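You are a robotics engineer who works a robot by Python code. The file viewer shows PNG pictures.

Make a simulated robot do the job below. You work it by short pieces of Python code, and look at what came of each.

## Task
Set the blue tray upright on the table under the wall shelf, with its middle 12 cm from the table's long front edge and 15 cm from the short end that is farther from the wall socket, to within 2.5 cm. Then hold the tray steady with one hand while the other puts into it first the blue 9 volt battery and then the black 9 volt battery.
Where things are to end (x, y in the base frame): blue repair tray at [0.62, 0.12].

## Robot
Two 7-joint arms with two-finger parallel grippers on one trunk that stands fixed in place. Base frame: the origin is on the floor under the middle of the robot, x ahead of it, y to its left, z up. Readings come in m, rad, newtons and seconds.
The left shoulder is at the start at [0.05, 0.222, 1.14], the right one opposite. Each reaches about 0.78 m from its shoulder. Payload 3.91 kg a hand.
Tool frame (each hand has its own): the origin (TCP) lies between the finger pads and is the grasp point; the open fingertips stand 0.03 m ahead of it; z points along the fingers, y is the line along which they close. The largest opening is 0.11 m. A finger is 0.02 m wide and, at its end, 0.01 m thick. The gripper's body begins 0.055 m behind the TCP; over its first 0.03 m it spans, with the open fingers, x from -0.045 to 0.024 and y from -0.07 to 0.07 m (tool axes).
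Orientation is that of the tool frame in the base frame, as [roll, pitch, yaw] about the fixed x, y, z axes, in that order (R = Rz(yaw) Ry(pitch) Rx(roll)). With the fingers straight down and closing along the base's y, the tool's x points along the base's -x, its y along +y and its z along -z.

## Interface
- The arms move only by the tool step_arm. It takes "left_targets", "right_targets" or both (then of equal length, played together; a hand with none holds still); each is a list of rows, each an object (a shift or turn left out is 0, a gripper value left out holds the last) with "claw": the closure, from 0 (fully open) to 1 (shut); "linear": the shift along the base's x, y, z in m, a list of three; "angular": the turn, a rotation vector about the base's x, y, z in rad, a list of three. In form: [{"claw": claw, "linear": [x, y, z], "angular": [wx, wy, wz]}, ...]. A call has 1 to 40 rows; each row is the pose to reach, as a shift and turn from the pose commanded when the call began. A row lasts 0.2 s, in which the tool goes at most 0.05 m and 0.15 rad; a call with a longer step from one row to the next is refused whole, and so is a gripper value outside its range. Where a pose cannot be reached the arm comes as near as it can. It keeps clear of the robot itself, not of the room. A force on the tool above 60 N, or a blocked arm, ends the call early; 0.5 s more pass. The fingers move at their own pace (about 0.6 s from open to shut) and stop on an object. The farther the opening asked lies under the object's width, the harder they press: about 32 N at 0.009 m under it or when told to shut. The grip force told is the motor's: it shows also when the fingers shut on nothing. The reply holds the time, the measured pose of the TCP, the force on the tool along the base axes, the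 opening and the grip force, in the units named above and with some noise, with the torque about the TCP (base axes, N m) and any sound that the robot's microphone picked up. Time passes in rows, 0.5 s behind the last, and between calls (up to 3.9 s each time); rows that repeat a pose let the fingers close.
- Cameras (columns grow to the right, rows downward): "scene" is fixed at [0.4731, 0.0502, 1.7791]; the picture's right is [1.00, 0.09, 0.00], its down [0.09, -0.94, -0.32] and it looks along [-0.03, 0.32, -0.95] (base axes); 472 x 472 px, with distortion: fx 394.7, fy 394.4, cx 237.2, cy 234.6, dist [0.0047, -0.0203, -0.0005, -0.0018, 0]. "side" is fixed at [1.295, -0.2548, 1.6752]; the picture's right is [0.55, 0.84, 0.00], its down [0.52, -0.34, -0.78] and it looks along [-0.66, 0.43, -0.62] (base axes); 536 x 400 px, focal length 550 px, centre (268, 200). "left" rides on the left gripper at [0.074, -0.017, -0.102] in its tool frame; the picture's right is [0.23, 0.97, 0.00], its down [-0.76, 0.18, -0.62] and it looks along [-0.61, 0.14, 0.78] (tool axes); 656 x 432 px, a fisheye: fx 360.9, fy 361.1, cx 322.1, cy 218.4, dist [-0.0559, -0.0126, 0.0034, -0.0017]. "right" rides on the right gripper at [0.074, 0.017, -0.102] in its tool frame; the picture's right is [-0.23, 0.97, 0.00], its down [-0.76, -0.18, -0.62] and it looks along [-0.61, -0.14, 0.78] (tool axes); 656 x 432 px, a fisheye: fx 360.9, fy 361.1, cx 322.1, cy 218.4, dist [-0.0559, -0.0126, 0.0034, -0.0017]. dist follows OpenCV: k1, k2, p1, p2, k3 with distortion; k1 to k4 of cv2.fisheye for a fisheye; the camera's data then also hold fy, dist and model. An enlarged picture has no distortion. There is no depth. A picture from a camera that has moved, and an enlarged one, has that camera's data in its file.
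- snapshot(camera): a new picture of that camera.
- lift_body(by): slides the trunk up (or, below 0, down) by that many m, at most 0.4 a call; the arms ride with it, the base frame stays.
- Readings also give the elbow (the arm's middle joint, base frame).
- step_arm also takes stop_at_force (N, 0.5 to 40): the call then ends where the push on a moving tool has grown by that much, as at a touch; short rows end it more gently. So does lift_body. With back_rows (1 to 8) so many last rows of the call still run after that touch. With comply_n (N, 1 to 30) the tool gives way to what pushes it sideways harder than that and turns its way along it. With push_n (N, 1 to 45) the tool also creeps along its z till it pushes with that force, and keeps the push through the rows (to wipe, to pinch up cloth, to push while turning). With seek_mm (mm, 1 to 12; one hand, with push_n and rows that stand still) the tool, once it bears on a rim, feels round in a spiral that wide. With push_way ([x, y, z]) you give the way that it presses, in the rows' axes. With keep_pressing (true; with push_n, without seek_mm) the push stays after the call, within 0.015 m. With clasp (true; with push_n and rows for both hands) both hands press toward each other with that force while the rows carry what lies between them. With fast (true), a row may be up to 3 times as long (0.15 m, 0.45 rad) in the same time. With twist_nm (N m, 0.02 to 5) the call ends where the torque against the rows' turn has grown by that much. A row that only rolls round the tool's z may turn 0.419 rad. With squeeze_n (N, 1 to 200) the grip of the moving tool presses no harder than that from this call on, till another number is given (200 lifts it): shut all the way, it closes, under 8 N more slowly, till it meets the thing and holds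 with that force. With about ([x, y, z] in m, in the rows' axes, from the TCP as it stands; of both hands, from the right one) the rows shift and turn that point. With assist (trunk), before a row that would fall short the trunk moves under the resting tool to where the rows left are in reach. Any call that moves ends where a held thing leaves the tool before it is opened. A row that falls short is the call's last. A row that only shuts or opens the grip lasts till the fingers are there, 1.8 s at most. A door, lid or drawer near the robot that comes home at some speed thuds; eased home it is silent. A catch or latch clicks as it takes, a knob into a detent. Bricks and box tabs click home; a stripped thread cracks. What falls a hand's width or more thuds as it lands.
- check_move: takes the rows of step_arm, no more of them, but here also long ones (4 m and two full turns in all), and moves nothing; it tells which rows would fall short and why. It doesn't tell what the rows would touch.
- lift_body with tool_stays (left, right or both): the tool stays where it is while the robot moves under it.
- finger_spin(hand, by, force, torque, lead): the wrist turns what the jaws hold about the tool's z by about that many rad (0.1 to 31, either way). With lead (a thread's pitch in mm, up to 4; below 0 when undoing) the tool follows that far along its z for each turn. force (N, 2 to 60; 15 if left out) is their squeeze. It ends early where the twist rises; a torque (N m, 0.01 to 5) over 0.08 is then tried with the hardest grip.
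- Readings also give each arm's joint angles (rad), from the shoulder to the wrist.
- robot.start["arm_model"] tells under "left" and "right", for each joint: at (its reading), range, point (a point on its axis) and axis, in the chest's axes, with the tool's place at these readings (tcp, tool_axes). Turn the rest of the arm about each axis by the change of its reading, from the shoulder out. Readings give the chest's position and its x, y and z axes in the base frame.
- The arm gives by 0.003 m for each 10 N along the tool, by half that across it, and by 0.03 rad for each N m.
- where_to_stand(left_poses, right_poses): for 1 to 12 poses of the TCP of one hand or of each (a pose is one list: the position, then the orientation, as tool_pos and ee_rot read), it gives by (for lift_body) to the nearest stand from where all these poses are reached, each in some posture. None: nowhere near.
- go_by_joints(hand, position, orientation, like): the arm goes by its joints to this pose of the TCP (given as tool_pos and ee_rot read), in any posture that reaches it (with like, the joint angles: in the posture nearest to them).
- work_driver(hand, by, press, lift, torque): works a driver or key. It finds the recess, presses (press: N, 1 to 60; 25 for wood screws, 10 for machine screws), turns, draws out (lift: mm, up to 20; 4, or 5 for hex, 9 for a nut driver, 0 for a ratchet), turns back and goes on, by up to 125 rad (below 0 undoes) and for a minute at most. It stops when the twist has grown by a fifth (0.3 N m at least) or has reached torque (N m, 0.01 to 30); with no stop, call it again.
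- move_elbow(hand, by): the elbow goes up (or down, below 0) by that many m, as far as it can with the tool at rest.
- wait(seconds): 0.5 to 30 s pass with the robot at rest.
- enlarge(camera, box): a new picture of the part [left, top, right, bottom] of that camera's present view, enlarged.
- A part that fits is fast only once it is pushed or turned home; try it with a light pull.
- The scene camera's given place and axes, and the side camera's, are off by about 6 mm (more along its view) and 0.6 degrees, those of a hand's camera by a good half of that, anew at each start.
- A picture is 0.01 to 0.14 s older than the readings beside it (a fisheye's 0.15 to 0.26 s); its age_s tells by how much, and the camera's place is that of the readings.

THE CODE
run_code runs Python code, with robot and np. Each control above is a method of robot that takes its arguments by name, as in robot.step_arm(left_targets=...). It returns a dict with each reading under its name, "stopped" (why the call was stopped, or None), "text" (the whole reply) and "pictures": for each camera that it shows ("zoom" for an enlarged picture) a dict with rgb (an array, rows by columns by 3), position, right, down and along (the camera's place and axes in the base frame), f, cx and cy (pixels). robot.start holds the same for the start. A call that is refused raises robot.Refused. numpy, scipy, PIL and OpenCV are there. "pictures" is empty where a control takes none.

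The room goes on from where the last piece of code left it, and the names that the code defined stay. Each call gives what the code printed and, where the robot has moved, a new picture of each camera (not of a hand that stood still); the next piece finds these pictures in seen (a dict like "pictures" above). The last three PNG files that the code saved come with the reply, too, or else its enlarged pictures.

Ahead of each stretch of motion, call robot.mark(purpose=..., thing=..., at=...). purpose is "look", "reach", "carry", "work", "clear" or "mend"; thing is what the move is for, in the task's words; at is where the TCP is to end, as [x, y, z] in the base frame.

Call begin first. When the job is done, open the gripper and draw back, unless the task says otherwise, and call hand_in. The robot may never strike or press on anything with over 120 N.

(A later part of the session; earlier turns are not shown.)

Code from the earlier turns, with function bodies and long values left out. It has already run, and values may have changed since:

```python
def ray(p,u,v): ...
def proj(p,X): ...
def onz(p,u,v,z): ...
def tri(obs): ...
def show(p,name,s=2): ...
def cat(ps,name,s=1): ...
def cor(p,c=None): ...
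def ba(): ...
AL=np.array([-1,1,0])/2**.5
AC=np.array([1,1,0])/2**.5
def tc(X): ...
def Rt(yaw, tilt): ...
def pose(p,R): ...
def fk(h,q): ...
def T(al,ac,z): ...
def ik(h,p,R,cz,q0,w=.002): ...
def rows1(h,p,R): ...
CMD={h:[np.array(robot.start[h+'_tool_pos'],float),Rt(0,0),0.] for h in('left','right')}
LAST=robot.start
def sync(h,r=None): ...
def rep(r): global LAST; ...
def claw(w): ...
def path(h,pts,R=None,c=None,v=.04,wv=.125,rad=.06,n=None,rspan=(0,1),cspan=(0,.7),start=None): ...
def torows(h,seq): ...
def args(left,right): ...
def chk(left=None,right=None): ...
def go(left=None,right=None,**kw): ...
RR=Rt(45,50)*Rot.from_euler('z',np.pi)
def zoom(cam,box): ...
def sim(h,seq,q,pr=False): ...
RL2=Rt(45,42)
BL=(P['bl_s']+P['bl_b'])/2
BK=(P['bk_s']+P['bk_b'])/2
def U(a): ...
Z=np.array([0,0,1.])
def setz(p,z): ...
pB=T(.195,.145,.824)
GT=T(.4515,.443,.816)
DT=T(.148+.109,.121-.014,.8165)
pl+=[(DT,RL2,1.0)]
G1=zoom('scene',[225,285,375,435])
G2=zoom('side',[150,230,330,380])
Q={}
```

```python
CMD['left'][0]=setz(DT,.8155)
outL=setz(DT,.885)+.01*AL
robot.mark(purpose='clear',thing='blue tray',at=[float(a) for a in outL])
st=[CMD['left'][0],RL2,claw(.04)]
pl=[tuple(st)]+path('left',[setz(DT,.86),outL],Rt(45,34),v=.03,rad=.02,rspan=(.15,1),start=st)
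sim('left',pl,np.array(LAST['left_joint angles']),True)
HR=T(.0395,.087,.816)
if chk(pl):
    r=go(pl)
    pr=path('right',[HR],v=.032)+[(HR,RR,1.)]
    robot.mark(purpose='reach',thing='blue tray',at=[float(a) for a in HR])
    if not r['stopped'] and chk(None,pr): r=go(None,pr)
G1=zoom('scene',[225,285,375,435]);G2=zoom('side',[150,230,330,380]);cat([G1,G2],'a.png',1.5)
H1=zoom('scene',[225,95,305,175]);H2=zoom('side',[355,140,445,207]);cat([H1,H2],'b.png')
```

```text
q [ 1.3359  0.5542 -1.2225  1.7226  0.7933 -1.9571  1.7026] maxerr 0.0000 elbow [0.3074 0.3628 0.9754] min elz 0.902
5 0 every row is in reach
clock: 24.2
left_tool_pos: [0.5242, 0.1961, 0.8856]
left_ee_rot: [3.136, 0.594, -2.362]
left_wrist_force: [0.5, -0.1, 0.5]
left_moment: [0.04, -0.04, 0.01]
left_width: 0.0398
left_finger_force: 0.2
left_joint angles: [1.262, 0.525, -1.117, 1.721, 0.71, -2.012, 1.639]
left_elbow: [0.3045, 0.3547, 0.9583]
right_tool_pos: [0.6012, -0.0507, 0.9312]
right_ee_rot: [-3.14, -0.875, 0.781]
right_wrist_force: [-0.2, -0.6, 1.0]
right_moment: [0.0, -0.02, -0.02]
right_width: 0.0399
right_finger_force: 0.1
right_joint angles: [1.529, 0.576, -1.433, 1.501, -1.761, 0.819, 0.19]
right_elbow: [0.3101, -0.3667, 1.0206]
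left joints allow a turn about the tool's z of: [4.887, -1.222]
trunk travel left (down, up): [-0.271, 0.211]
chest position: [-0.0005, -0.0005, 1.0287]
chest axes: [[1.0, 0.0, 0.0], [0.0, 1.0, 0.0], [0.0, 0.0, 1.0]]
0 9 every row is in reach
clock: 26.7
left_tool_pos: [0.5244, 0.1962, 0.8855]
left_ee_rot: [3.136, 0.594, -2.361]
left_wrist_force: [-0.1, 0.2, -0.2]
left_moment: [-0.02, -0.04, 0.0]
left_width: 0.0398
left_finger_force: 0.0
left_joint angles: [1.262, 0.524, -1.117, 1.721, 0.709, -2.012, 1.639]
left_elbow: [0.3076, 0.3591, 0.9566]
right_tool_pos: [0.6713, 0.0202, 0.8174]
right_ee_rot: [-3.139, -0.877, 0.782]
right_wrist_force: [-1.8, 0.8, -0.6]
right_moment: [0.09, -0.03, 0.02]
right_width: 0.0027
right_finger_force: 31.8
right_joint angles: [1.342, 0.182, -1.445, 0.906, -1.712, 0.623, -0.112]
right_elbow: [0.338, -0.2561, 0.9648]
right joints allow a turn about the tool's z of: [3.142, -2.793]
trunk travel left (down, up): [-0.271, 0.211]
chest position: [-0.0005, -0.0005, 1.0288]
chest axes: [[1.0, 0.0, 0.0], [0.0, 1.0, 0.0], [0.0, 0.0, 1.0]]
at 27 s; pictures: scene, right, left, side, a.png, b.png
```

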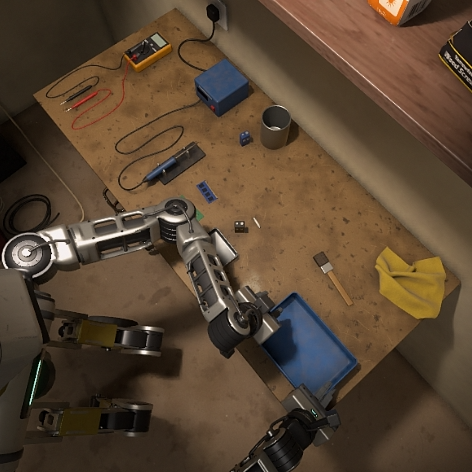

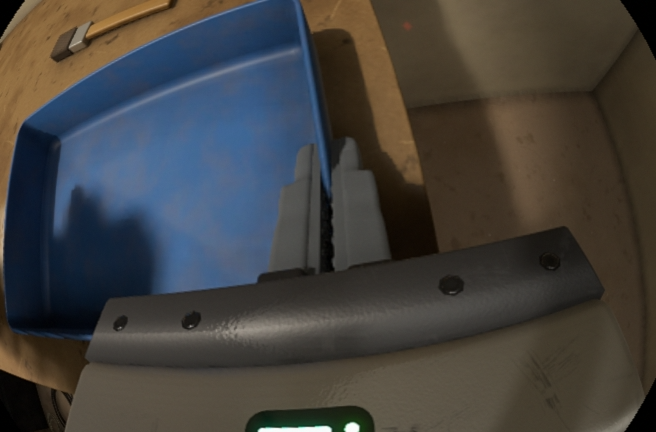

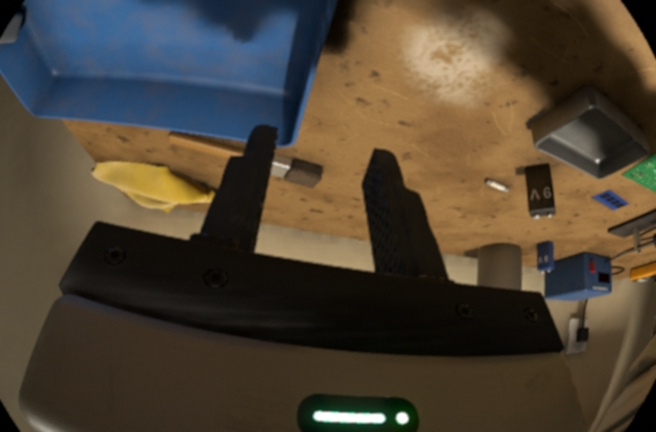

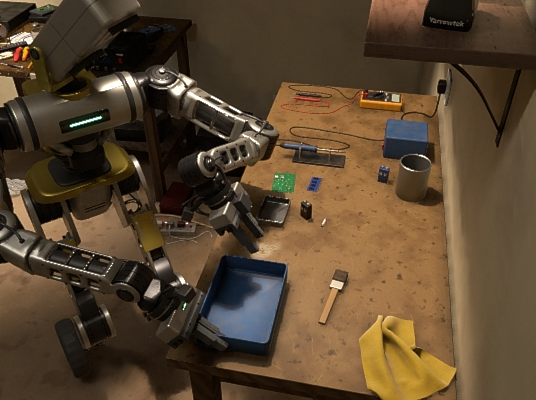

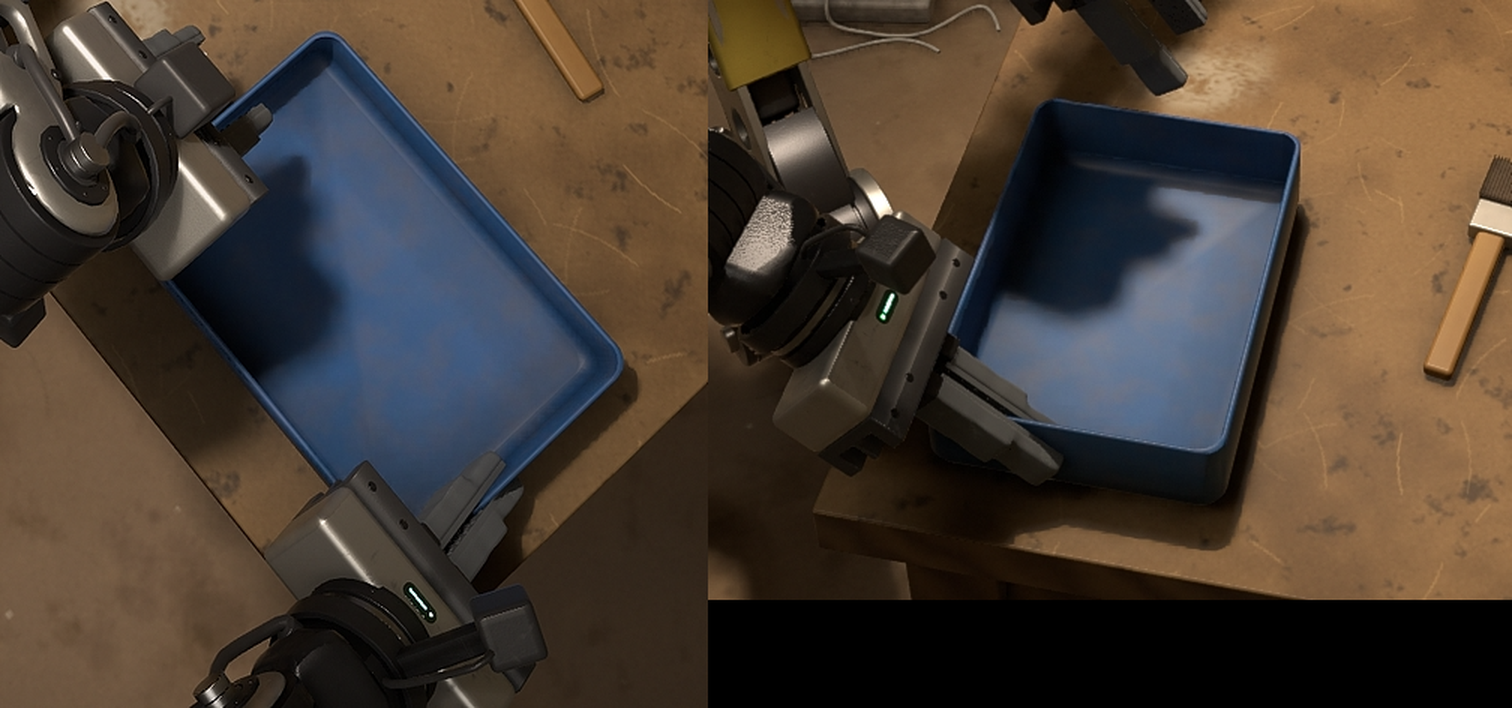

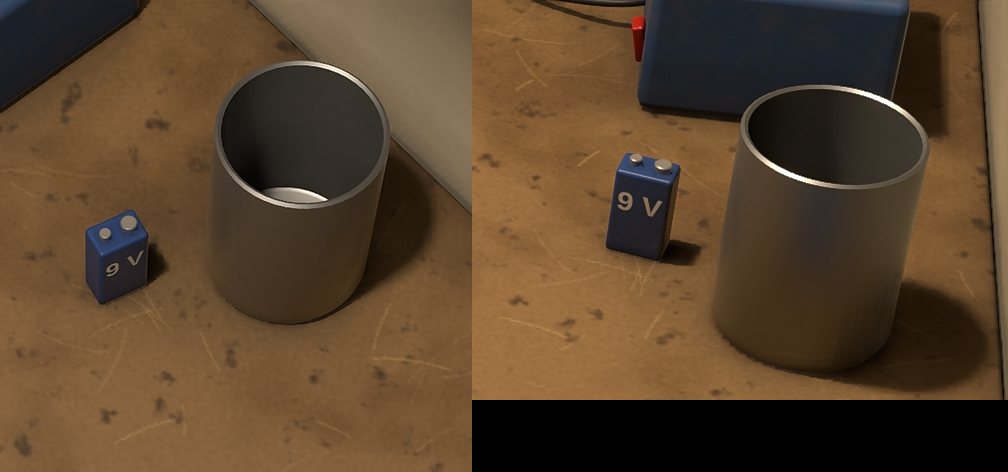

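```python
RB=Rt(33.5,25);gB=setz(BL,.818)-.004*U(33.5)
preB=gB+.052*Z-.026*U(33.5)
robot.mark(purpose='reach',thing='blue 9 volt battery',at=[float(a) for a in gB])
pl=path('left',[gB+.11*Z-.055*U(33.5),preB],RB,claw(.045),v=.044,rad=.06,rspan=(0,.8))
q=sim('left',pl,np.array(LAST['left_joint angles']),True)
s2=path('left',[gB],start=list(pl[-1]));q=sim('left',s2,q,True)
s3=path('left',[gB+.11*Z-.05*U(33.5),pB+.11*Z,pB],Rt(20,25),v=.05,start=list(s2[-1]));q=sim('left',s3,q,True)
if chk(pl+s2+s3[::2]+[s3[-1]]): r=go(pl)
H3=zoom('left',[220,20,440,240]);H2=zoom('side',[330,100,460,210]);cat([H3,H2],'a.png')
```

```text
q [ 1.1575  1.5631 -1.1113  1.2849  1.4179 -1.1991  0.3283] maxerr 0.0000 elbow [0.0721 0.5197 1.0299] min elz 0.974
  q [ 1.0965  1.4494 -1.1563  1.1105  1.434  -1.0724  0.2676] maxerr 0.0000 elbow [0.1019 0.5154 1.0123] min elz 1.012
  q [ 1.3028  0.4667 -1.2488  1.3397  0.8912 -1.5257  1.1467] maxerr 0.0000 elbow [0.3162 0.3391 0.9634] min elz 0.963
27 0 every row is in reach
clock: 30.2
left_tool_pos: [0.4101, 0.6628, 0.8718]
left_ee_rot: [-3.141, 0.435, -2.559]
left_wrist_force: [0.5, 0.2, 0.5]
left_moment: [0.02, -0.01, 0.01]
left_width: 0.0457
left_finger_force: 0.1
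left_joint angles: [1.166, 1.562, -1.11, 1.281, 1.419, -1.21, 0.321]
left_elbow: [0.0726, 0.5191, 1.0302]
right_tool_pos: [0.6713, 0.0201, 0.8174]
right_ee_rot: [-3.139, -0.877, 0.782]
right_wrist_force: [0.6, 0.3, -0.7]
right_moment: [-0.02, 0.02, 0.03]
right_width: 0.0026
right_finger_force: 32.3
right_joint angles: [1.342, 0.182, -1.445, 0.906, -1.714, 0.623, -0.112]
right_elbow: [0.338, -0.2561, 0.9648]
left joints allow a turn about the tool's z of: [3.316, -2.618]
trunk travel left (down, up): [-0.271, 0.211]
chest position: [-0.0005, -0.0005, 1.0288]
chest axes: [[1.0, 0.0, 0.0], [0.0, 1.0, 0.0], [0.0, 0.0, 1.0]]
at 30 s; pictures: scene, left, side, a.png
```

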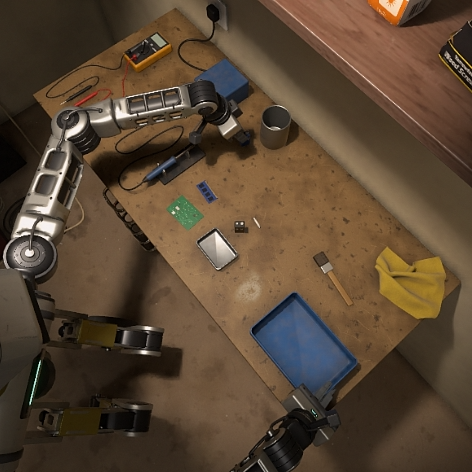

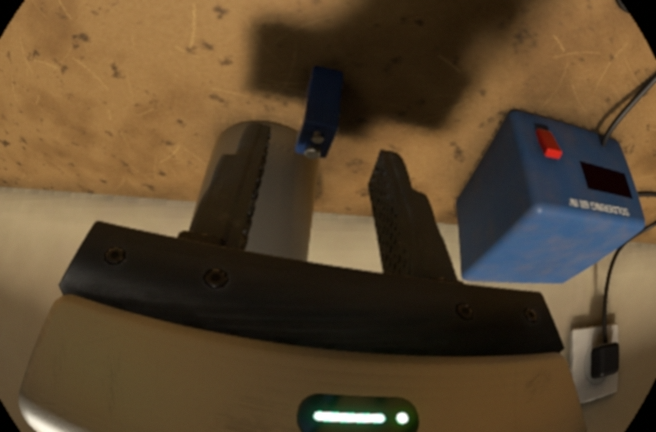

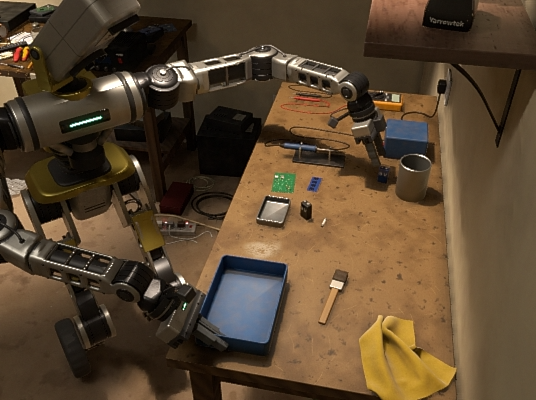

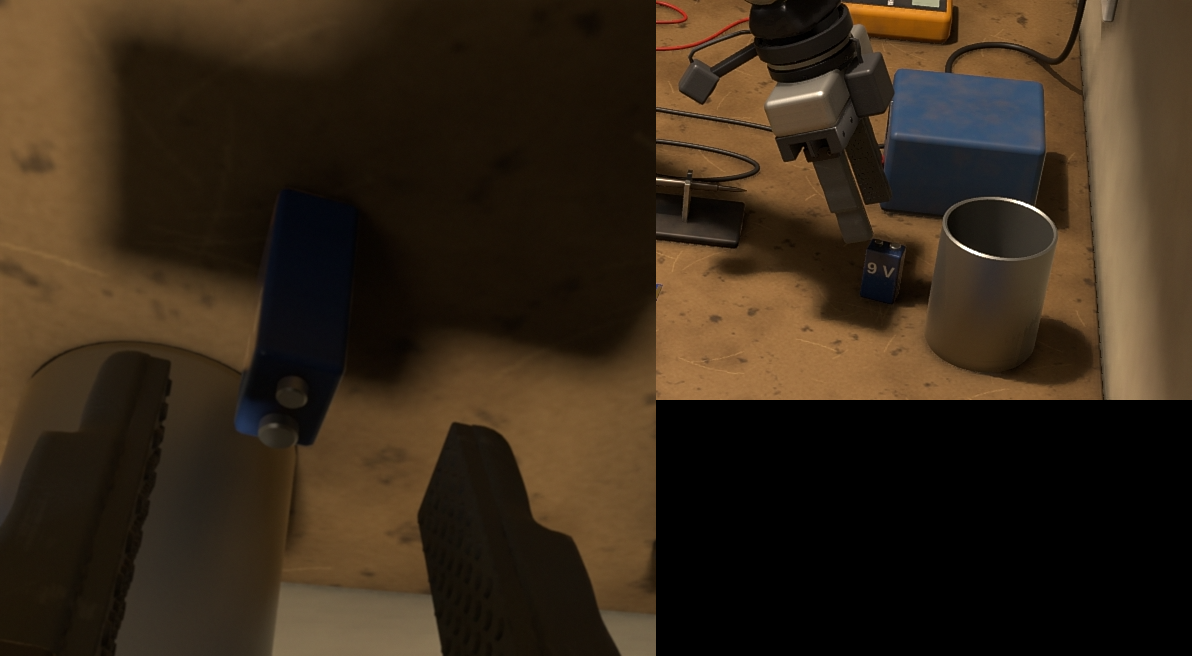

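```python
a=onz(cor(H3),291,395,.826);b=onz(cor(H3),277,434,.826);print(a,b,(a+b)/2-BL)
assert np.linalg.norm((a+b)/2-BL)<.004
gB=setz((a+b)/2,.8175)-.004*U(33.5)
pl=path('left',[gB],v=.022)+[(gB,RB,1.)]
if chk(pl): r=go(pl)
H3=zoom('left',[220,60,440,280]);H2=zoom('side',[330,110,460,220]);cat([H3,H2],'a.png')
```

```text
[0.4303 0.676  0.826 ] [0.441  0.6827 0.826 ] [ 0.0005  0.0003 -0.0001]
6 0 every row is in reach
clock: 32.2
left_tool_pos: [0.4322, 0.6782, 0.8184]
left_ee_rot: [-3.141, 0.435, -2.559]
left_wrist_force: [0.0, 0.6, 1.3]
left_moment: [0.03, 0.0, 0.01]
left_width: 0.0167
left_finger_force: 32.5
left_joint angles: [1.094, 1.445, -1.145, 1.101, 1.433, -1.082, 0.257]
left_elbow: [0.1055, 0.5164, 1.0109]
right_tool_pos: [0.6713, 0.0201, 0.8174]
right_ee_rot: [-3.139, -0.877, 0.782]
right_wrist_force: [-0.2, -0.6, -0.8]
right_moment: [-0.04, 0.0, -0.02]
right_width: 0.0026
right_finger_force: 32.5
right_joint angles: [1.342, 0.182, -1.445, 0.906, -1.714, 0.623, -0.112]
right_elbow: [0.338, -0.2561, 0.9648]
left joints allow a turn about the tool's z of: [3.142, -2.618]
trunk travel left (down, up): [-0.271, 0.211]
chest position: [-0.0005, -0.0005, 1.0288]
chest axes: [[1.0, 0.0, 0.0], [0.0, 1.0, 0.0], [0.0, 0.0, 1.0]]
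at 32 s; pictures: scene, left, side, a.png
```

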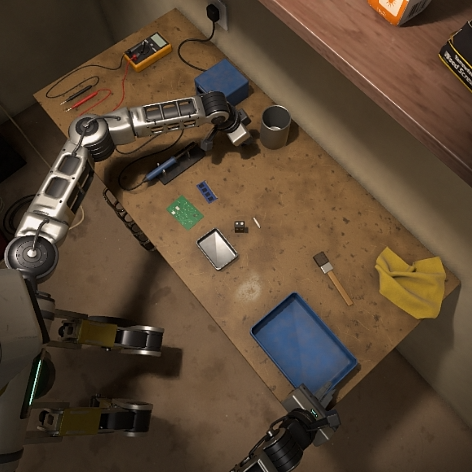

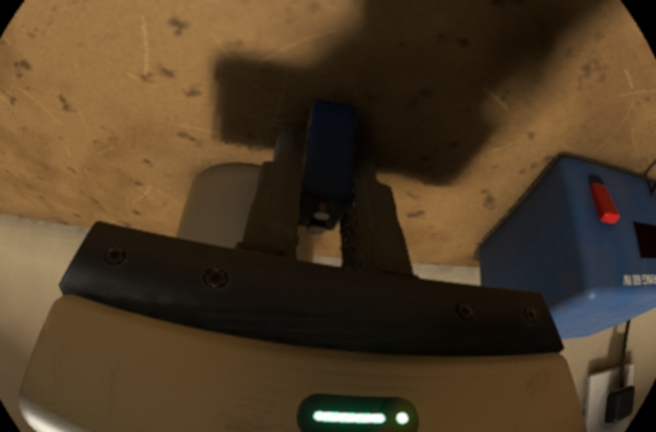

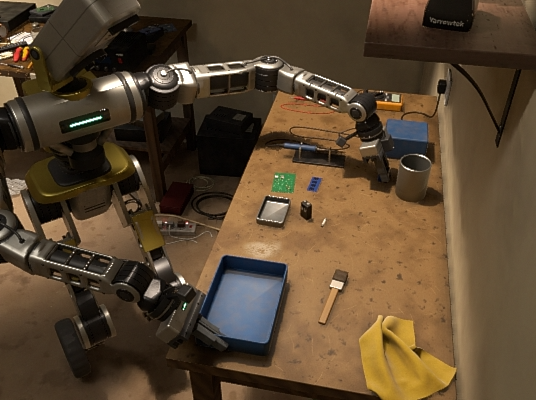

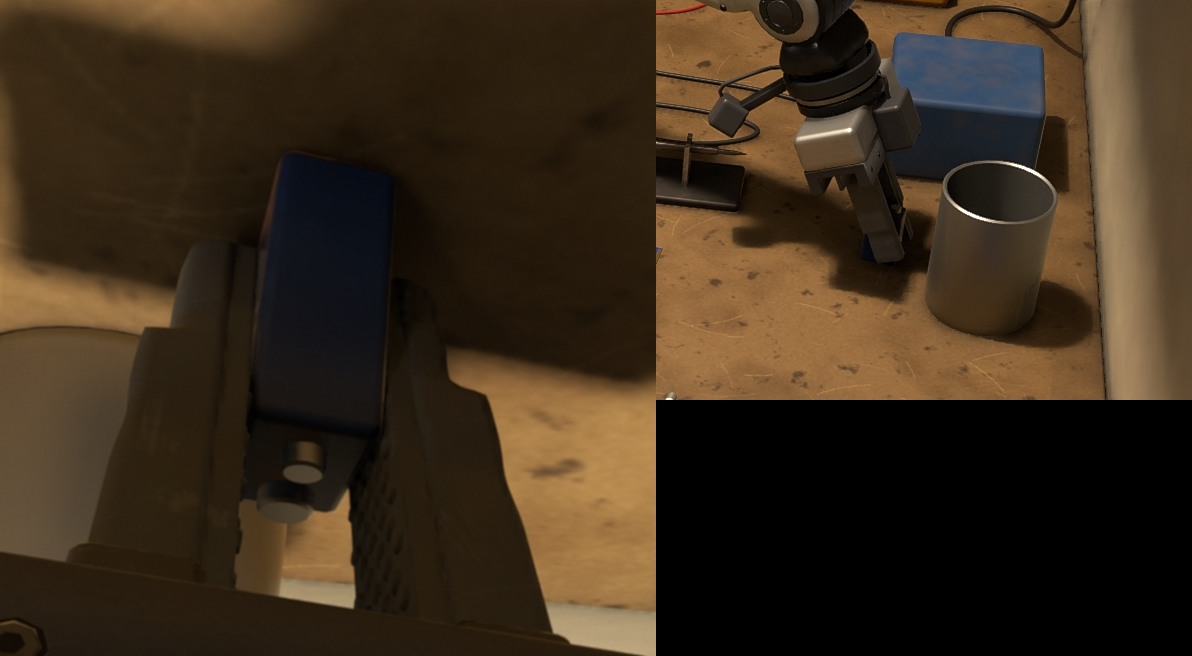

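```python
pB=T(.197,.147,.8205)
robot.mark(purpose='carry',thing='blue 9 volt battery',at=[float(a) for a in pB])
pl=path('left',[gB+.10*Z-.04*U(33.5),pB+.10*Z,pB+.006*Z],v=.046,rad=.06)
q=sim('left',pl,np.array(LAST['left_joint angles']),True)
print(np.array([tc(p) for p,_,_ in pl]))
if chk(pl):
    r=go(pl)
    if not r['stopped'] and r['left_width']>.014: r=go([(pB+k*.001*Z,RB,1.) for k in (3,1,-.5,-2,-3)],stop_at_force=3)
H3=zoom('left',[220,60,440,280]);H2=zoom('right',[0,40,260,300]);cat([H3,H2],'a.png')
```

```text
q [ 1.3191  0.4105 -1.2531  1.2741  0.8556 -1.6164  1.3535] maxerr 0.0000 elbow [0.3232 0.3235 0.9661] min elz 0.966
[[0.6732 0.3795 0.8258]
 [0.6751 0.3698 0.8505]
 [0.673  0.3519 0.8907]
 [0.6452 0.3302 0.9153]
 [0.6046 0.3127 0.918 ]
 [0.5634 0.2959 0.9182]
 [0.5222 0.2792 0.9185]
 [0.481  0.2624 0.9187]
 [0.4399 0.2457 0.919 ]
 [0.3987 0.229  0.9192]
 [0.3575 0.2122 0.9195]
 [0.3163 0.1955 0.9198]
 [0.2752 0.1788 0.92  ]
 [0.2341 0.1621 0.9182]
 [0.2026 0.1493 0.8923]
 [0.197  0.147  0.8561]
 [0.197  0.147  0.8339]
 [0.197  0.147  0.8265]]
18 0 every row is in reach
clock: 36.2
left_tool_pos: [0.6006, 0.1745, 0.8249]
left_ee_rot: [-3.139, 0.438, -2.555]
left_wrist_force: [1.0, -0.7, -0.7]
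left_moment: [-0.02, 0.0, -0.02]
left_width: 0.0167
left_finger_force: 32.3
left_joint angles: [1.309, 0.41, -1.237, 1.278, 0.841, -1.621, 1.349]
left_elbow: [0.3254, 0.322, 0.9647]
right_tool_pos: [0.6714, 0.02, 0.8174]
right_ee_rot: [-3.139, -0.877, 0.782]
right_wrist_force: [-0.6, 0.2, 0.0]
right_moment: [0.01, 0.0, 0.0]
right_width: 0.0026
right_finger_force: 31.7
right_joint angles: [1.34, 0.182, -1.445, 0.906, -1.714, 0.623, -0.112]
right_elbow: [0.3391, -0.2565, 0.9634]
left joints allow a turn about the tool's z of: [4.538, -2.443]
trunk travel left (down, up): [-0.271, 0.211]
chest position: [0.0005, 0.0005, 1.0301]
chest axes: [[1.0, 0.0, -0.0001], [0.0, 1.0, 0.0], [0.0001, 0.0, 1.0]]
clock: 37.6
left_tool_pos: [0.6018, 0.1743, 0.8218]
left_ee_rot: [-3.139, 0.438, -2.558]
left_wrist_force: [0.1, 1.0, -0.3]
left_moment: [0.0, 0.0, -0.01]
left_width: 0.0167
left_finger_force: 32.2
left_joint angles: [1.302, 0.408, -1.237, 1.276, 0.836, -1.614, 1.349]
left_elbow: [0.3189, 0.3212, 0.9628]
right_tool_pos: [0.6713, 0.0201, 0.8174]
right_ee_rot: [-3.139, -0.877, 0.782]
right_wrist_force: [0.5, -0.9, 1.1]
right_moment: [0.04, 0.02, 0.02]
right_width: 0.0026
right_finger_force: 32.1
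right_joint angles: [1.34, 0.182, -1.445, 0.906, -1.714, 0.623, -0.112]
right_elbow: [0.3391, -0.2565, 0.9634]
left joints allow a turn about the tool's z of: [4.538, -2.443]
trunk travel left (down, up): [-0.272, 0.21]
chest position: [0.0005, 0.0005, 1.0301]
chest axes: [[1.0, 0.0, 0.0], [0.0, 1.0, 0.0], [0.0, 0.0, 1.0]]
stopped in row 5 (left hand): the force on the tool changed by as much as was asked; the commanded pose now lies on the row's line, as far along as the tool got
at 38 s; pictures: scene, left, side, a.png
```

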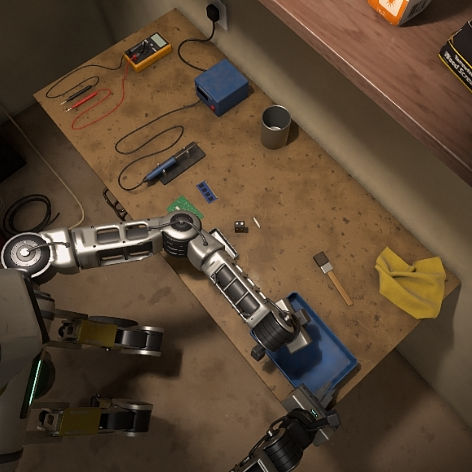

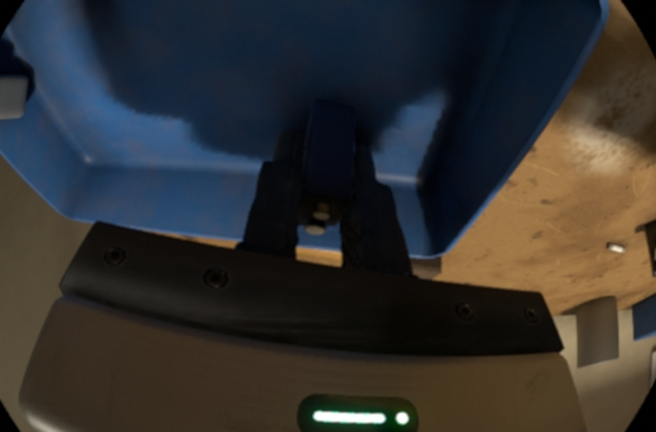

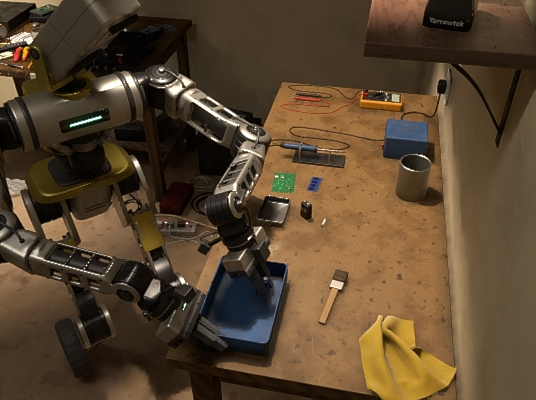

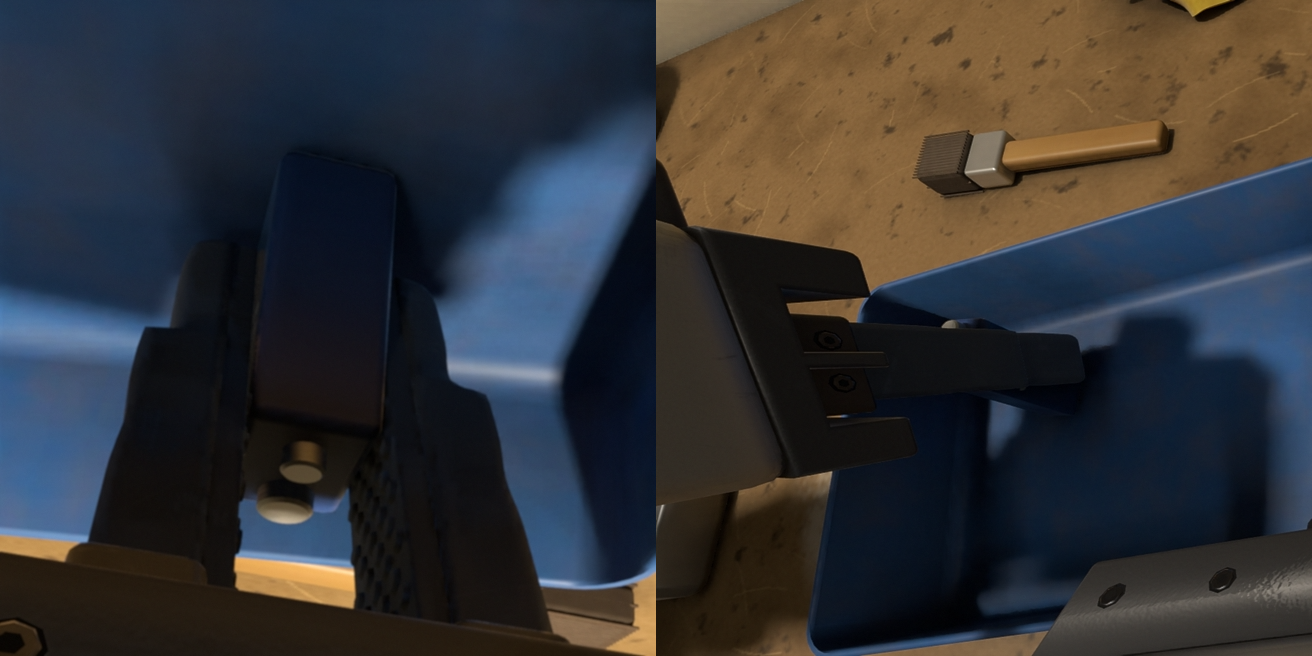

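```python
p0=CMD['left'][0].copy()
RK=Rt(5.5,15);gK=setz(BK,.8185)-.002*U(5.5);preK=gK+.055*Z-.015*U(5.5)
st=[p0,RB,claw(.042)]
pl=path('left',[p0+.085*Z-.01*U(33.5),gK+.095*Z-.025*U(5.5),preK],RK,v=.04,rad=.04,rspan=(.2,.9),start=st)
print(np.array([tc(p) for p,_,_ in pl]))
if chk([tuple(st)]+pl):
    robot.mark(purpose='clear',thing='blue 9 volt battery',at=[float(a) for a in p0])
    r=go([tuple(st)])
    robot.mark(purpose='reach',thing='black 9 volt battery',at=[float(a) for a in gK])
    if r['left_width']>.035: r=go(pl)
H3=zoom('left',[220,20,440,240]);H2=zoom('right',[0,40,260,300]);cat([H3,H2],'a.png')
```

```text
[[0.1972 0.1461 0.8294]
 [0.1978 0.1435 0.8522]
 [0.2032 0.1399 0.8896]
 [0.2349 0.1425 0.9075]
 [0.2728 0.1482 0.9085]
 [0.3107 0.1538 0.9093]
 [0.3486 0.1594 0.9102]
 [0.3865 0.1651 0.9111]
 [0.4244 0.1707 0.9119]
 [0.4623 0.1764 0.9124]
 [0.4879 0.1835 0.8982]
 [0.4878 0.1875 0.8797]
 [0.4868 0.1887 0.8735]]
14 0 every row is in reach
clock: 38.1
left_tool_pos: [0.6017, 0.1743, 0.8218]
left_ee_rot: [-3.139, 0.438, -2.558]
left_wrist_force: [1.3, -0.1, 0.2]
left_mean force: [-0.17, -0.04, 0.25]
left_moment: [0.01, -0.02, 0.01]
left_width: 0.0416
left_finger_force: 0.0
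left_joint angles: [1.302, 0.408, -1.237, 1.276, 0.836, -1.614, 1.349]
left_elbow: [0.3189, 0.3212, 0.9628]
right_tool_pos: [0.6713, 0.0201, 0.8174]
right_ee_rot: [-3.139, -0.877, 0.782]
right_wrist_force: [0.0, -0.8, 0.0]
right_mean force: [-0.18, 0.04, 0.0]
right_moment: [0.02, -0.01, -0.02]
right_width: 0.0026
right_finger_force: 32.1
right_joint angles: [1.34, 0.182, -1.445, 0.906, -1.714, 0.623, -0.112]
right_elbow: [0.3391, -0.2565, 0.9634]
left joints allow a turn about the tool's z of: [4.538, -2.443]
trunk travel left (down, up): [-0.272, 0.21]
chest position: [0.0005, 0.0005, 1.0301]
chest axes: [[1.0, 0.0, 0.0], [0.0, 1.0, 0.0], [0.0, 0.0, 1.0]]
clock: 41.2
left_tool_pos: [0.4267, 0.409, 0.8737]
left_ee_rot: [3.141, 0.26, -3.047]
left_wrist_force: [0.2, 0.2, -0.1]
left_moment: [0.01, 0.0, -0.01]
left_width: 0.0416
left_finger_force: 0.1
left_joint angles: [1.105, 1.4, -0.962, 1.888, 1.407, -1.515, 0.552]
left_elbow: [0.1139, 0.5117, 1.0075]
right_tool_pos: [0.6713, 0.0202, 0.8174]
right_ee_rot: [-3.139, -0.877, 0.782]
right_wrist_force: [-0.8, 0.2, 0.2]
right_moment: [0.0, 0.01, -0.01]
right_width: 0.0026
right_finger_force: 31.9
right_joint angles: [1.34, 0.182, -1.445, 0.906, -1.714, 0.623, -0.112]
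right_elbow: [0.3383, -0.2565, 0.9633]
left joints allow a turn about the tool's z of: [3.491, -2.443]
trunk travel left (down, up): [-0.272, 0.21]
chest position: [0.0005, 0.0005, 1.03]
chest axes: [[1.0, 0.0, 0.0], [0.0, 1.0, 0.0], [0.0, 0.0, 1.0]]
at 41 s; pictures: scene, left, side, a.png
```

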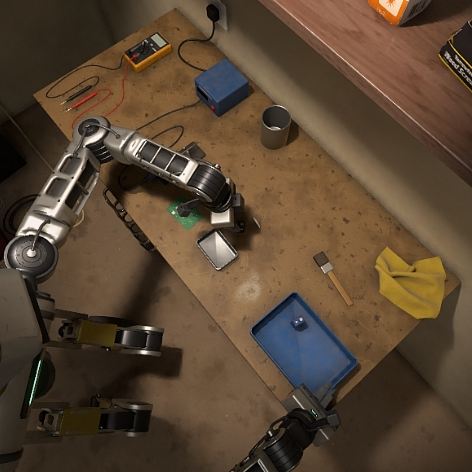

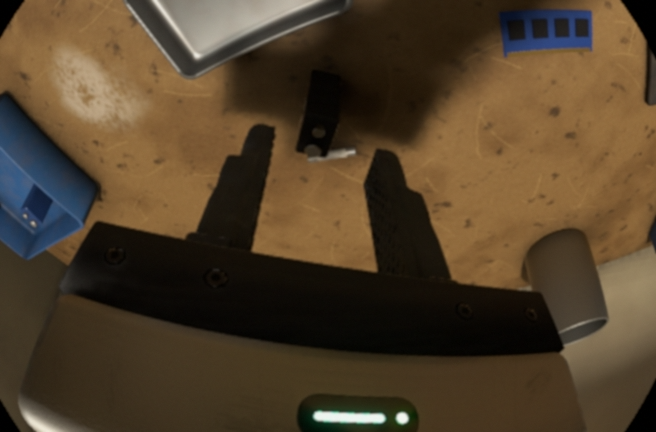

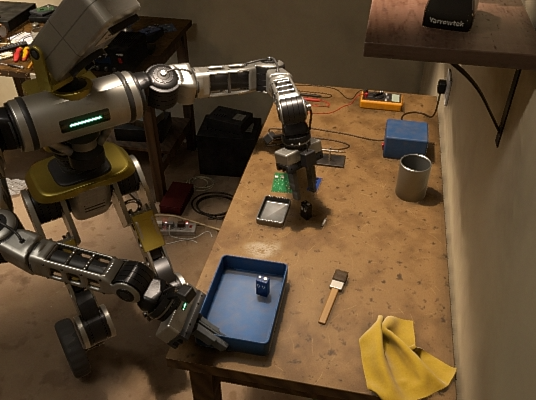

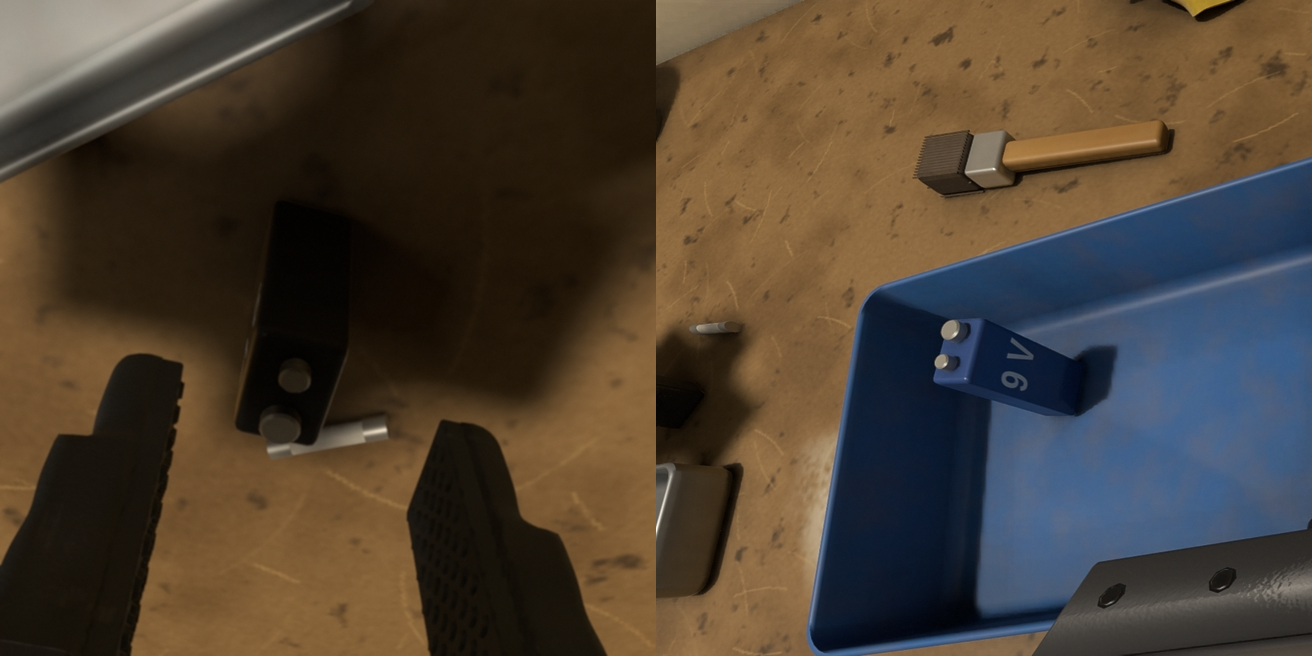

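```python
a=onz(cor(H3),294,379,.826);b=onz(cor(H3),280,428,.826);print(a,b,(a+b)/2-BK)
assert np.linalg.norm((a+b)/2-BK)<.004
gK=setz((a+b)/2,.8185)-.002*U(5.5)
pl=path('left',[gK],v=.022)+[(gK,RK,1.)]
if chk(pl): r=go(pl)
H3=zoom('left',[220,60,440,280]);cat([H3],'a.png')
pK=T(.197,.097,.8215);RK2=Rt(30,15)
pl=path('left',[gK+.09*Z,pK+.09*Z,pK+.007*Z],RK2,v=.042,rad=.045,rspan=(.12,.8))
q=sim('left',pl,np.array(LAST['left_joint angles']),True)
print(np.array([tc(p) for p,_,_ in pl]));chk(pl)
```

```text
[0.4338 0.4091 0.826 ] [0.446  0.4103 0.826 ] [-0.0034 -0.0006  0.0007]
6 0 every row is in reach
clock: 43.0
left_tool_pos: [0.4371, 0.409, 0.8181]
left_ee_rot: [3.141, 0.26, -3.047]
left_wrist_force: [-1.5, 0.6, -0.1]
left_moment: [-0.02, 0.02, 0.03]
left_width: 0.0168
left_finger_force: 31.9
left_joint angles: [1.004, 1.365, -1.018, 1.845, 1.326, -1.375, 0.555]
left_elbow: [0.1156, 0.5104, 0.9955]
right_tool_pos: [0.6713, 0.0201, 0.8174]
right_ee_rot: [-3.139, -0.877, 0.782]
right_wrist_force: [-0.4, -0.4, 0.4]
right_moment: [0.0, 0.02, 0.01]
right_width: 0.0026
right_finger_force: 31.9
right_joint angles: [1.34, 0.182, -1.445, 0.906, -1.714, 0.623, -0.112]
right_elbow: [0.3373, -0.2548, 0.9656]
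left joints allow a turn about the tool's z of: [3.491, -2.443]
trunk travel left (down, up): [-0.272, 0.21]
chest position: [0.0005, 0.0005, 1.03]
chest axes: [[1.0, 0.0, 0.0], [0.0, 1.0, 0.0], [0.0, 0.0, 1.0]]
  q [ 1.3004  0.3854 -1.1906  1.3251  0.9951 -1.7137  1.3395] maxerr 0.0000 elbow [0.3245 0.3168 0.9615] min elz 0.962
[[0.4792 0.1974 0.8263]
 [0.4792 0.1974 0.8496]
 [0.4748 0.1958 0.8877]
 [0.4458 0.1855 0.9082]
 [0.4092 0.1725 0.9092]
 [0.3727 0.1595 0.9096]
 [0.3361 0.1465 0.91  ]
 [0.2995 0.1335 0.9104]
 [0.263  0.1205 0.9108]
 [0.2265 0.1075 0.9099]
 [0.1998 0.098  0.8864]
 [0.197  0.097  0.8544]
 [0.197  0.097  0.835 ]
 [0.197  0.097  0.8285]]
14 0 every row is in reach
at 43 s; pictures: scene, left, side, a.png
```

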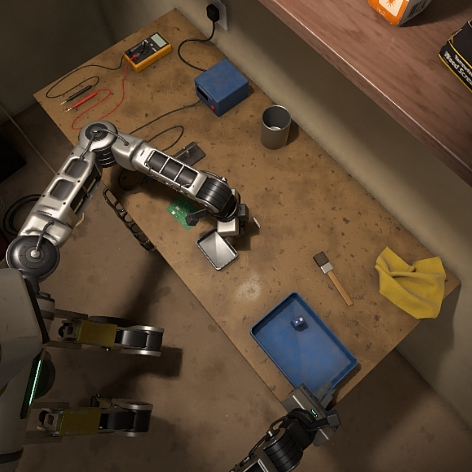

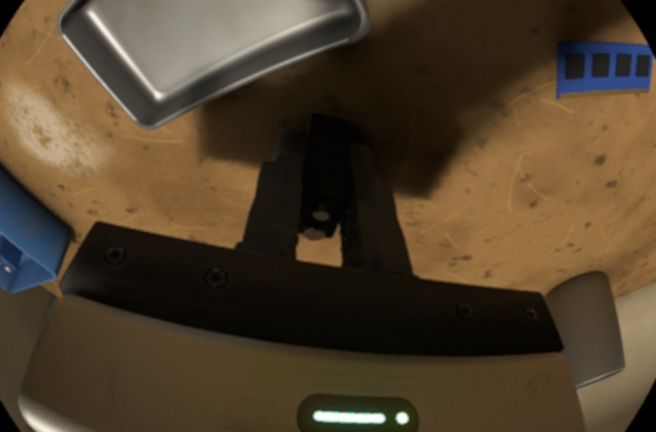

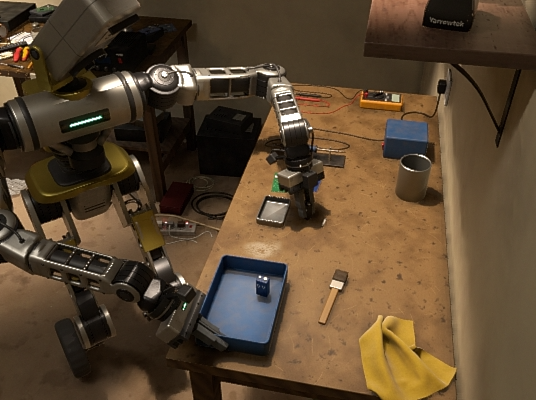

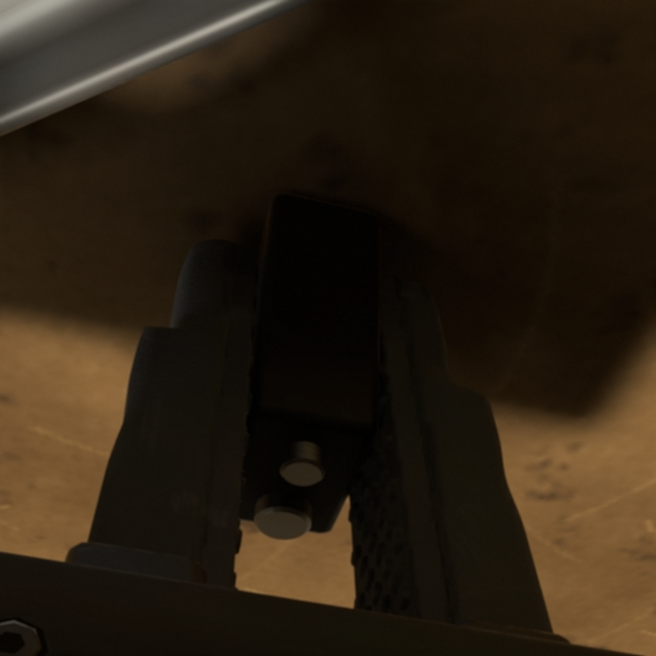

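```python
pK=T(.20,.096,.8215)
robot.mark(purpose='carry',thing='black 9 volt battery',at=[float(a) for a in pK])
pl=path('left',[gK+.09*Z,pK+.09*Z,pK+.007*Z],RK2,v=.042,rad=.045,rspan=(.12,.8))
if chk(pl):
    r=go(pl)
    if not r['stopped'] and r['left_width']>.014: r=go([(pK+k*.001*Z,RK2,1.) for k in (3.5,1,-.5,-2,-3)],stop_at_force=3)
H3=zoom('left',[220,60,440,280]);H2=zoom('side',[170,200,320,360]);cat([H3,H2],'a.png')
```

```text
14 0 every row is in reach
clock: 46.2
left_tool_pos: [0.5631, 0.1396, 0.8294]
left_ee_rot: [-3.139, 0.266, -2.619]
left_wrist_force: [0.1, -0.2, -0.9]
left_moment: [0.0, -0.02, 0.02]
left_width: 0.0168
left_finger_force: 32.5
left_joint angles: [1.333, 0.41, -1.251, 1.353, 1.04, -1.686, 1.372]
left_elbow: [0.3233, 0.3227, 0.9729]
right_tool_pos: [0.6714, 0.02, 0.8174]
right_ee_rot: [-3.139, -0.877, 0.782]
right_wrist_force: [1.2, 0.7, 1.0]
right_moment: [0.01, -0.02, 0.03]
right_width: 0.0026
right_finger_force: 31.9
right_joint angles: [1.34, 0.182, -1.445, 0.904, -1.714, 0.621, -0.112]
right_elbow: [0.3379, -0.2547, 0.9646]
left joints allow a turn about the tool's z of: [4.363, -2.094]
trunk travel left (down, up): [-0.272, 0.21]
chest position: [0.0005, 0.0005, 1.0304]
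chest axes: [[1.0, 0.0, 0.0], [0.0, 1.0, 0.0], [0.0, 0.0, 1.0]]
clock: 47.7
left_tool_pos: [0.5633, 0.1405, 0.823]
left_ee_rot: [-3.141, 0.267, -2.617]
left_wrist_force: [0.1, -0.3, 0.2]
left_moment: [-0.03, 0.02, -0.03]
left_width: 0.0168
left_finger_force: 32.0
left_joint angles: [1.321, 0.41, -1.253, 1.347, 1.033, -1.676, 1.37]
left_elbow: [0.3234, 0.3234, 0.9674]
right_tool_pos: [0.6713, 0.0201, 0.8174]
right_ee_rot: [-3.139, -0.877, 0.782]
right_wrist_force: [0.0, -0.6, 0.6]
right_moment: [0.02, -0.02, 0.01]
right_width: 0.0026
right_finger_force: 31.5
right_joint angles: [1.34, 0.182, -1.445, 0.906, -1.714, 0.621, -0.112]
right_elbow: [0.3379, -0.2547, 0.9646]
left joints allow a turn about the tool's z of: [4.363, -2.443]
trunk travel left (down, up): [-0.272, 0.21]
chest position: [0.0005, 0.0005, 1.0304]
chest axes: [[1.0, 0.0, 0.0], [0.0, 1.0, 0.0], [0.0, 0.0, 1.0]]
stopped in row 5 (left hand): the force on the tool changed by as much as was asked; the commanded pose now lies on the row's line, as far along as the tool got
at 48 s; pictures: scene, left, side, a.png
```

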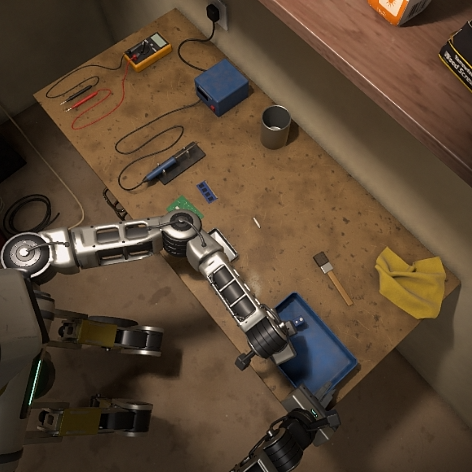

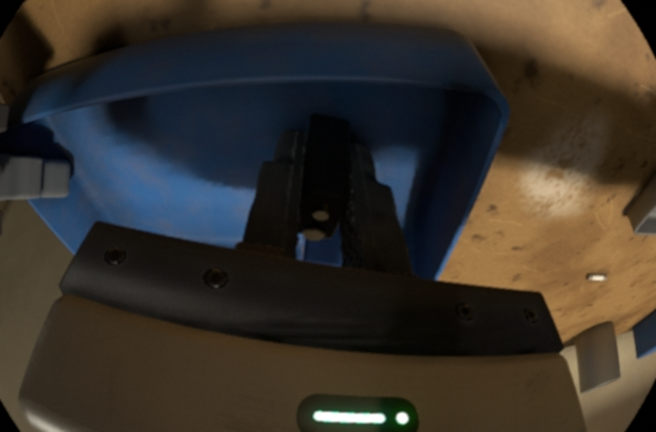

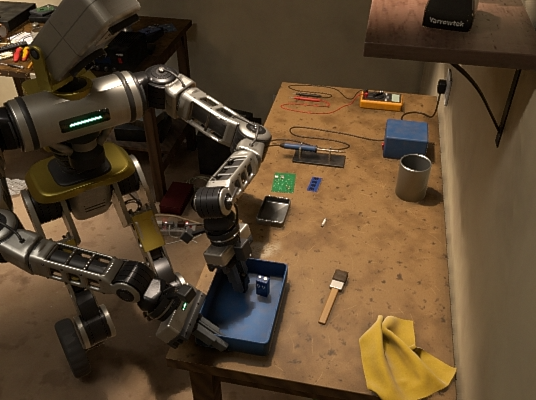

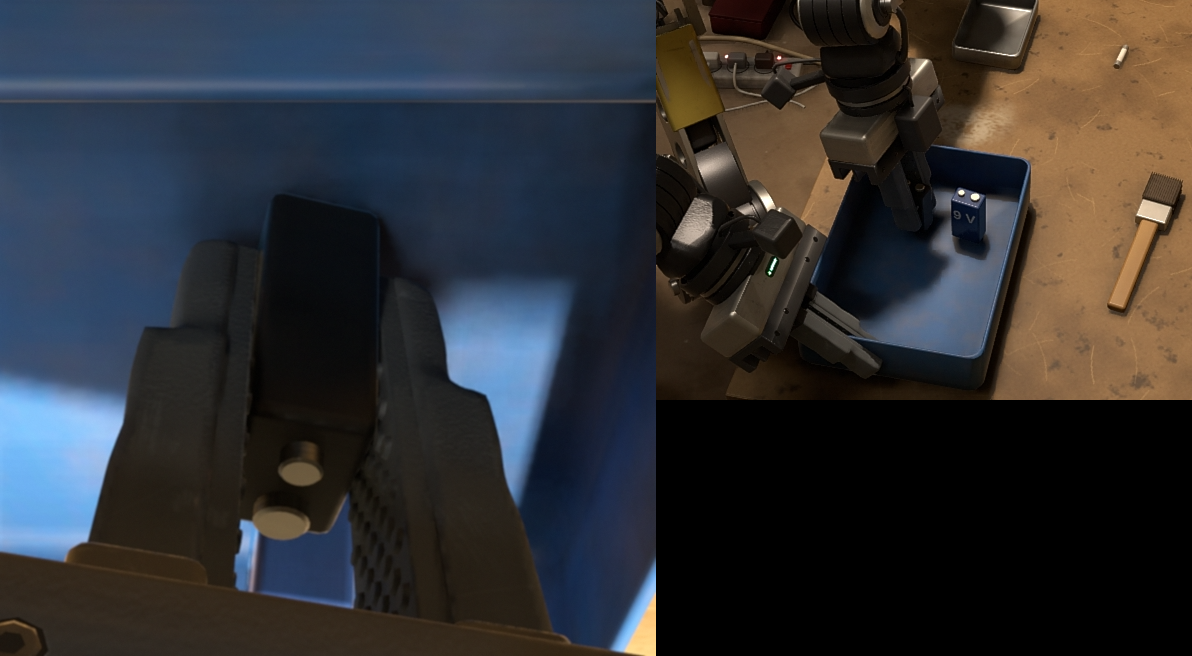

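```python
p0=CMD['left'][0].copy();endL=np.array([.46,.26,.95])
st=[p0,RK2,claw(.04)]
pl=[tuple(st)]+path('left',[p0+.09*Z-.008*U(30),endL],Rt(20,10),0.,v=.04,rad=.04,rspan=(.3,1),cspan=(.4,1),start=st)
robot.mark(purpose='clear',thing='black 9 volt battery',at=[float(a) for a in endL])
if chk(pl): r=go(pl)
G1=zoom('scene',[225,285,375,435]);G2=zoom('side',[150,230,330,380]);cat([G1,G2],'a.png',1.2)
```

```text
10 0 every row is in reach
clock: 50.3
left_tool_pos: [0.4592, 0.26, 0.9504]
left_ee_rot: [-3.141, 0.173, -2.798]
left_wrist_force: [1.1, 0.3, 0.3]
left_moment: [0.0, -0.01, 0.01]
left_width: 0.1097
left_finger_force: 0.0
left_joint angles: [1.602, 0.932, -1.264, 1.808, 1.501, -1.827, 1.192]
left_elbow: [0.2424, 0.45, 1.0476]
right_tool_pos: [0.6713, 0.0202, 0.8174]
right_ee_rot: [-3.139, -0.877, 0.782]
right_wrist_force: [-0.1, 1.2, 0.6]
right_moment: [-0.06, -0.01, -0.04]
right_width: 0.0026
right_finger_force: 31.7
right_joint angles: [1.333, 0.18, -1.445, 0.901, -1.714, 0.616, -0.117]
right_elbow: [0.3397, -0.2581, 0.9662]
left joints allow a turn about the tool's z of: [4.189, -1.745]
trunk travel left (down, up): [-0.272, 0.21]
chest position: [-0.0012, 0.0005, 1.0332]
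chest axes: [[1.0, 0.0, 0.0], [0.0, 1.0, -0.0001], [0.0, 0.0001, 1.0]]
at 50 s; pictures: scene, left, side, a.png
```

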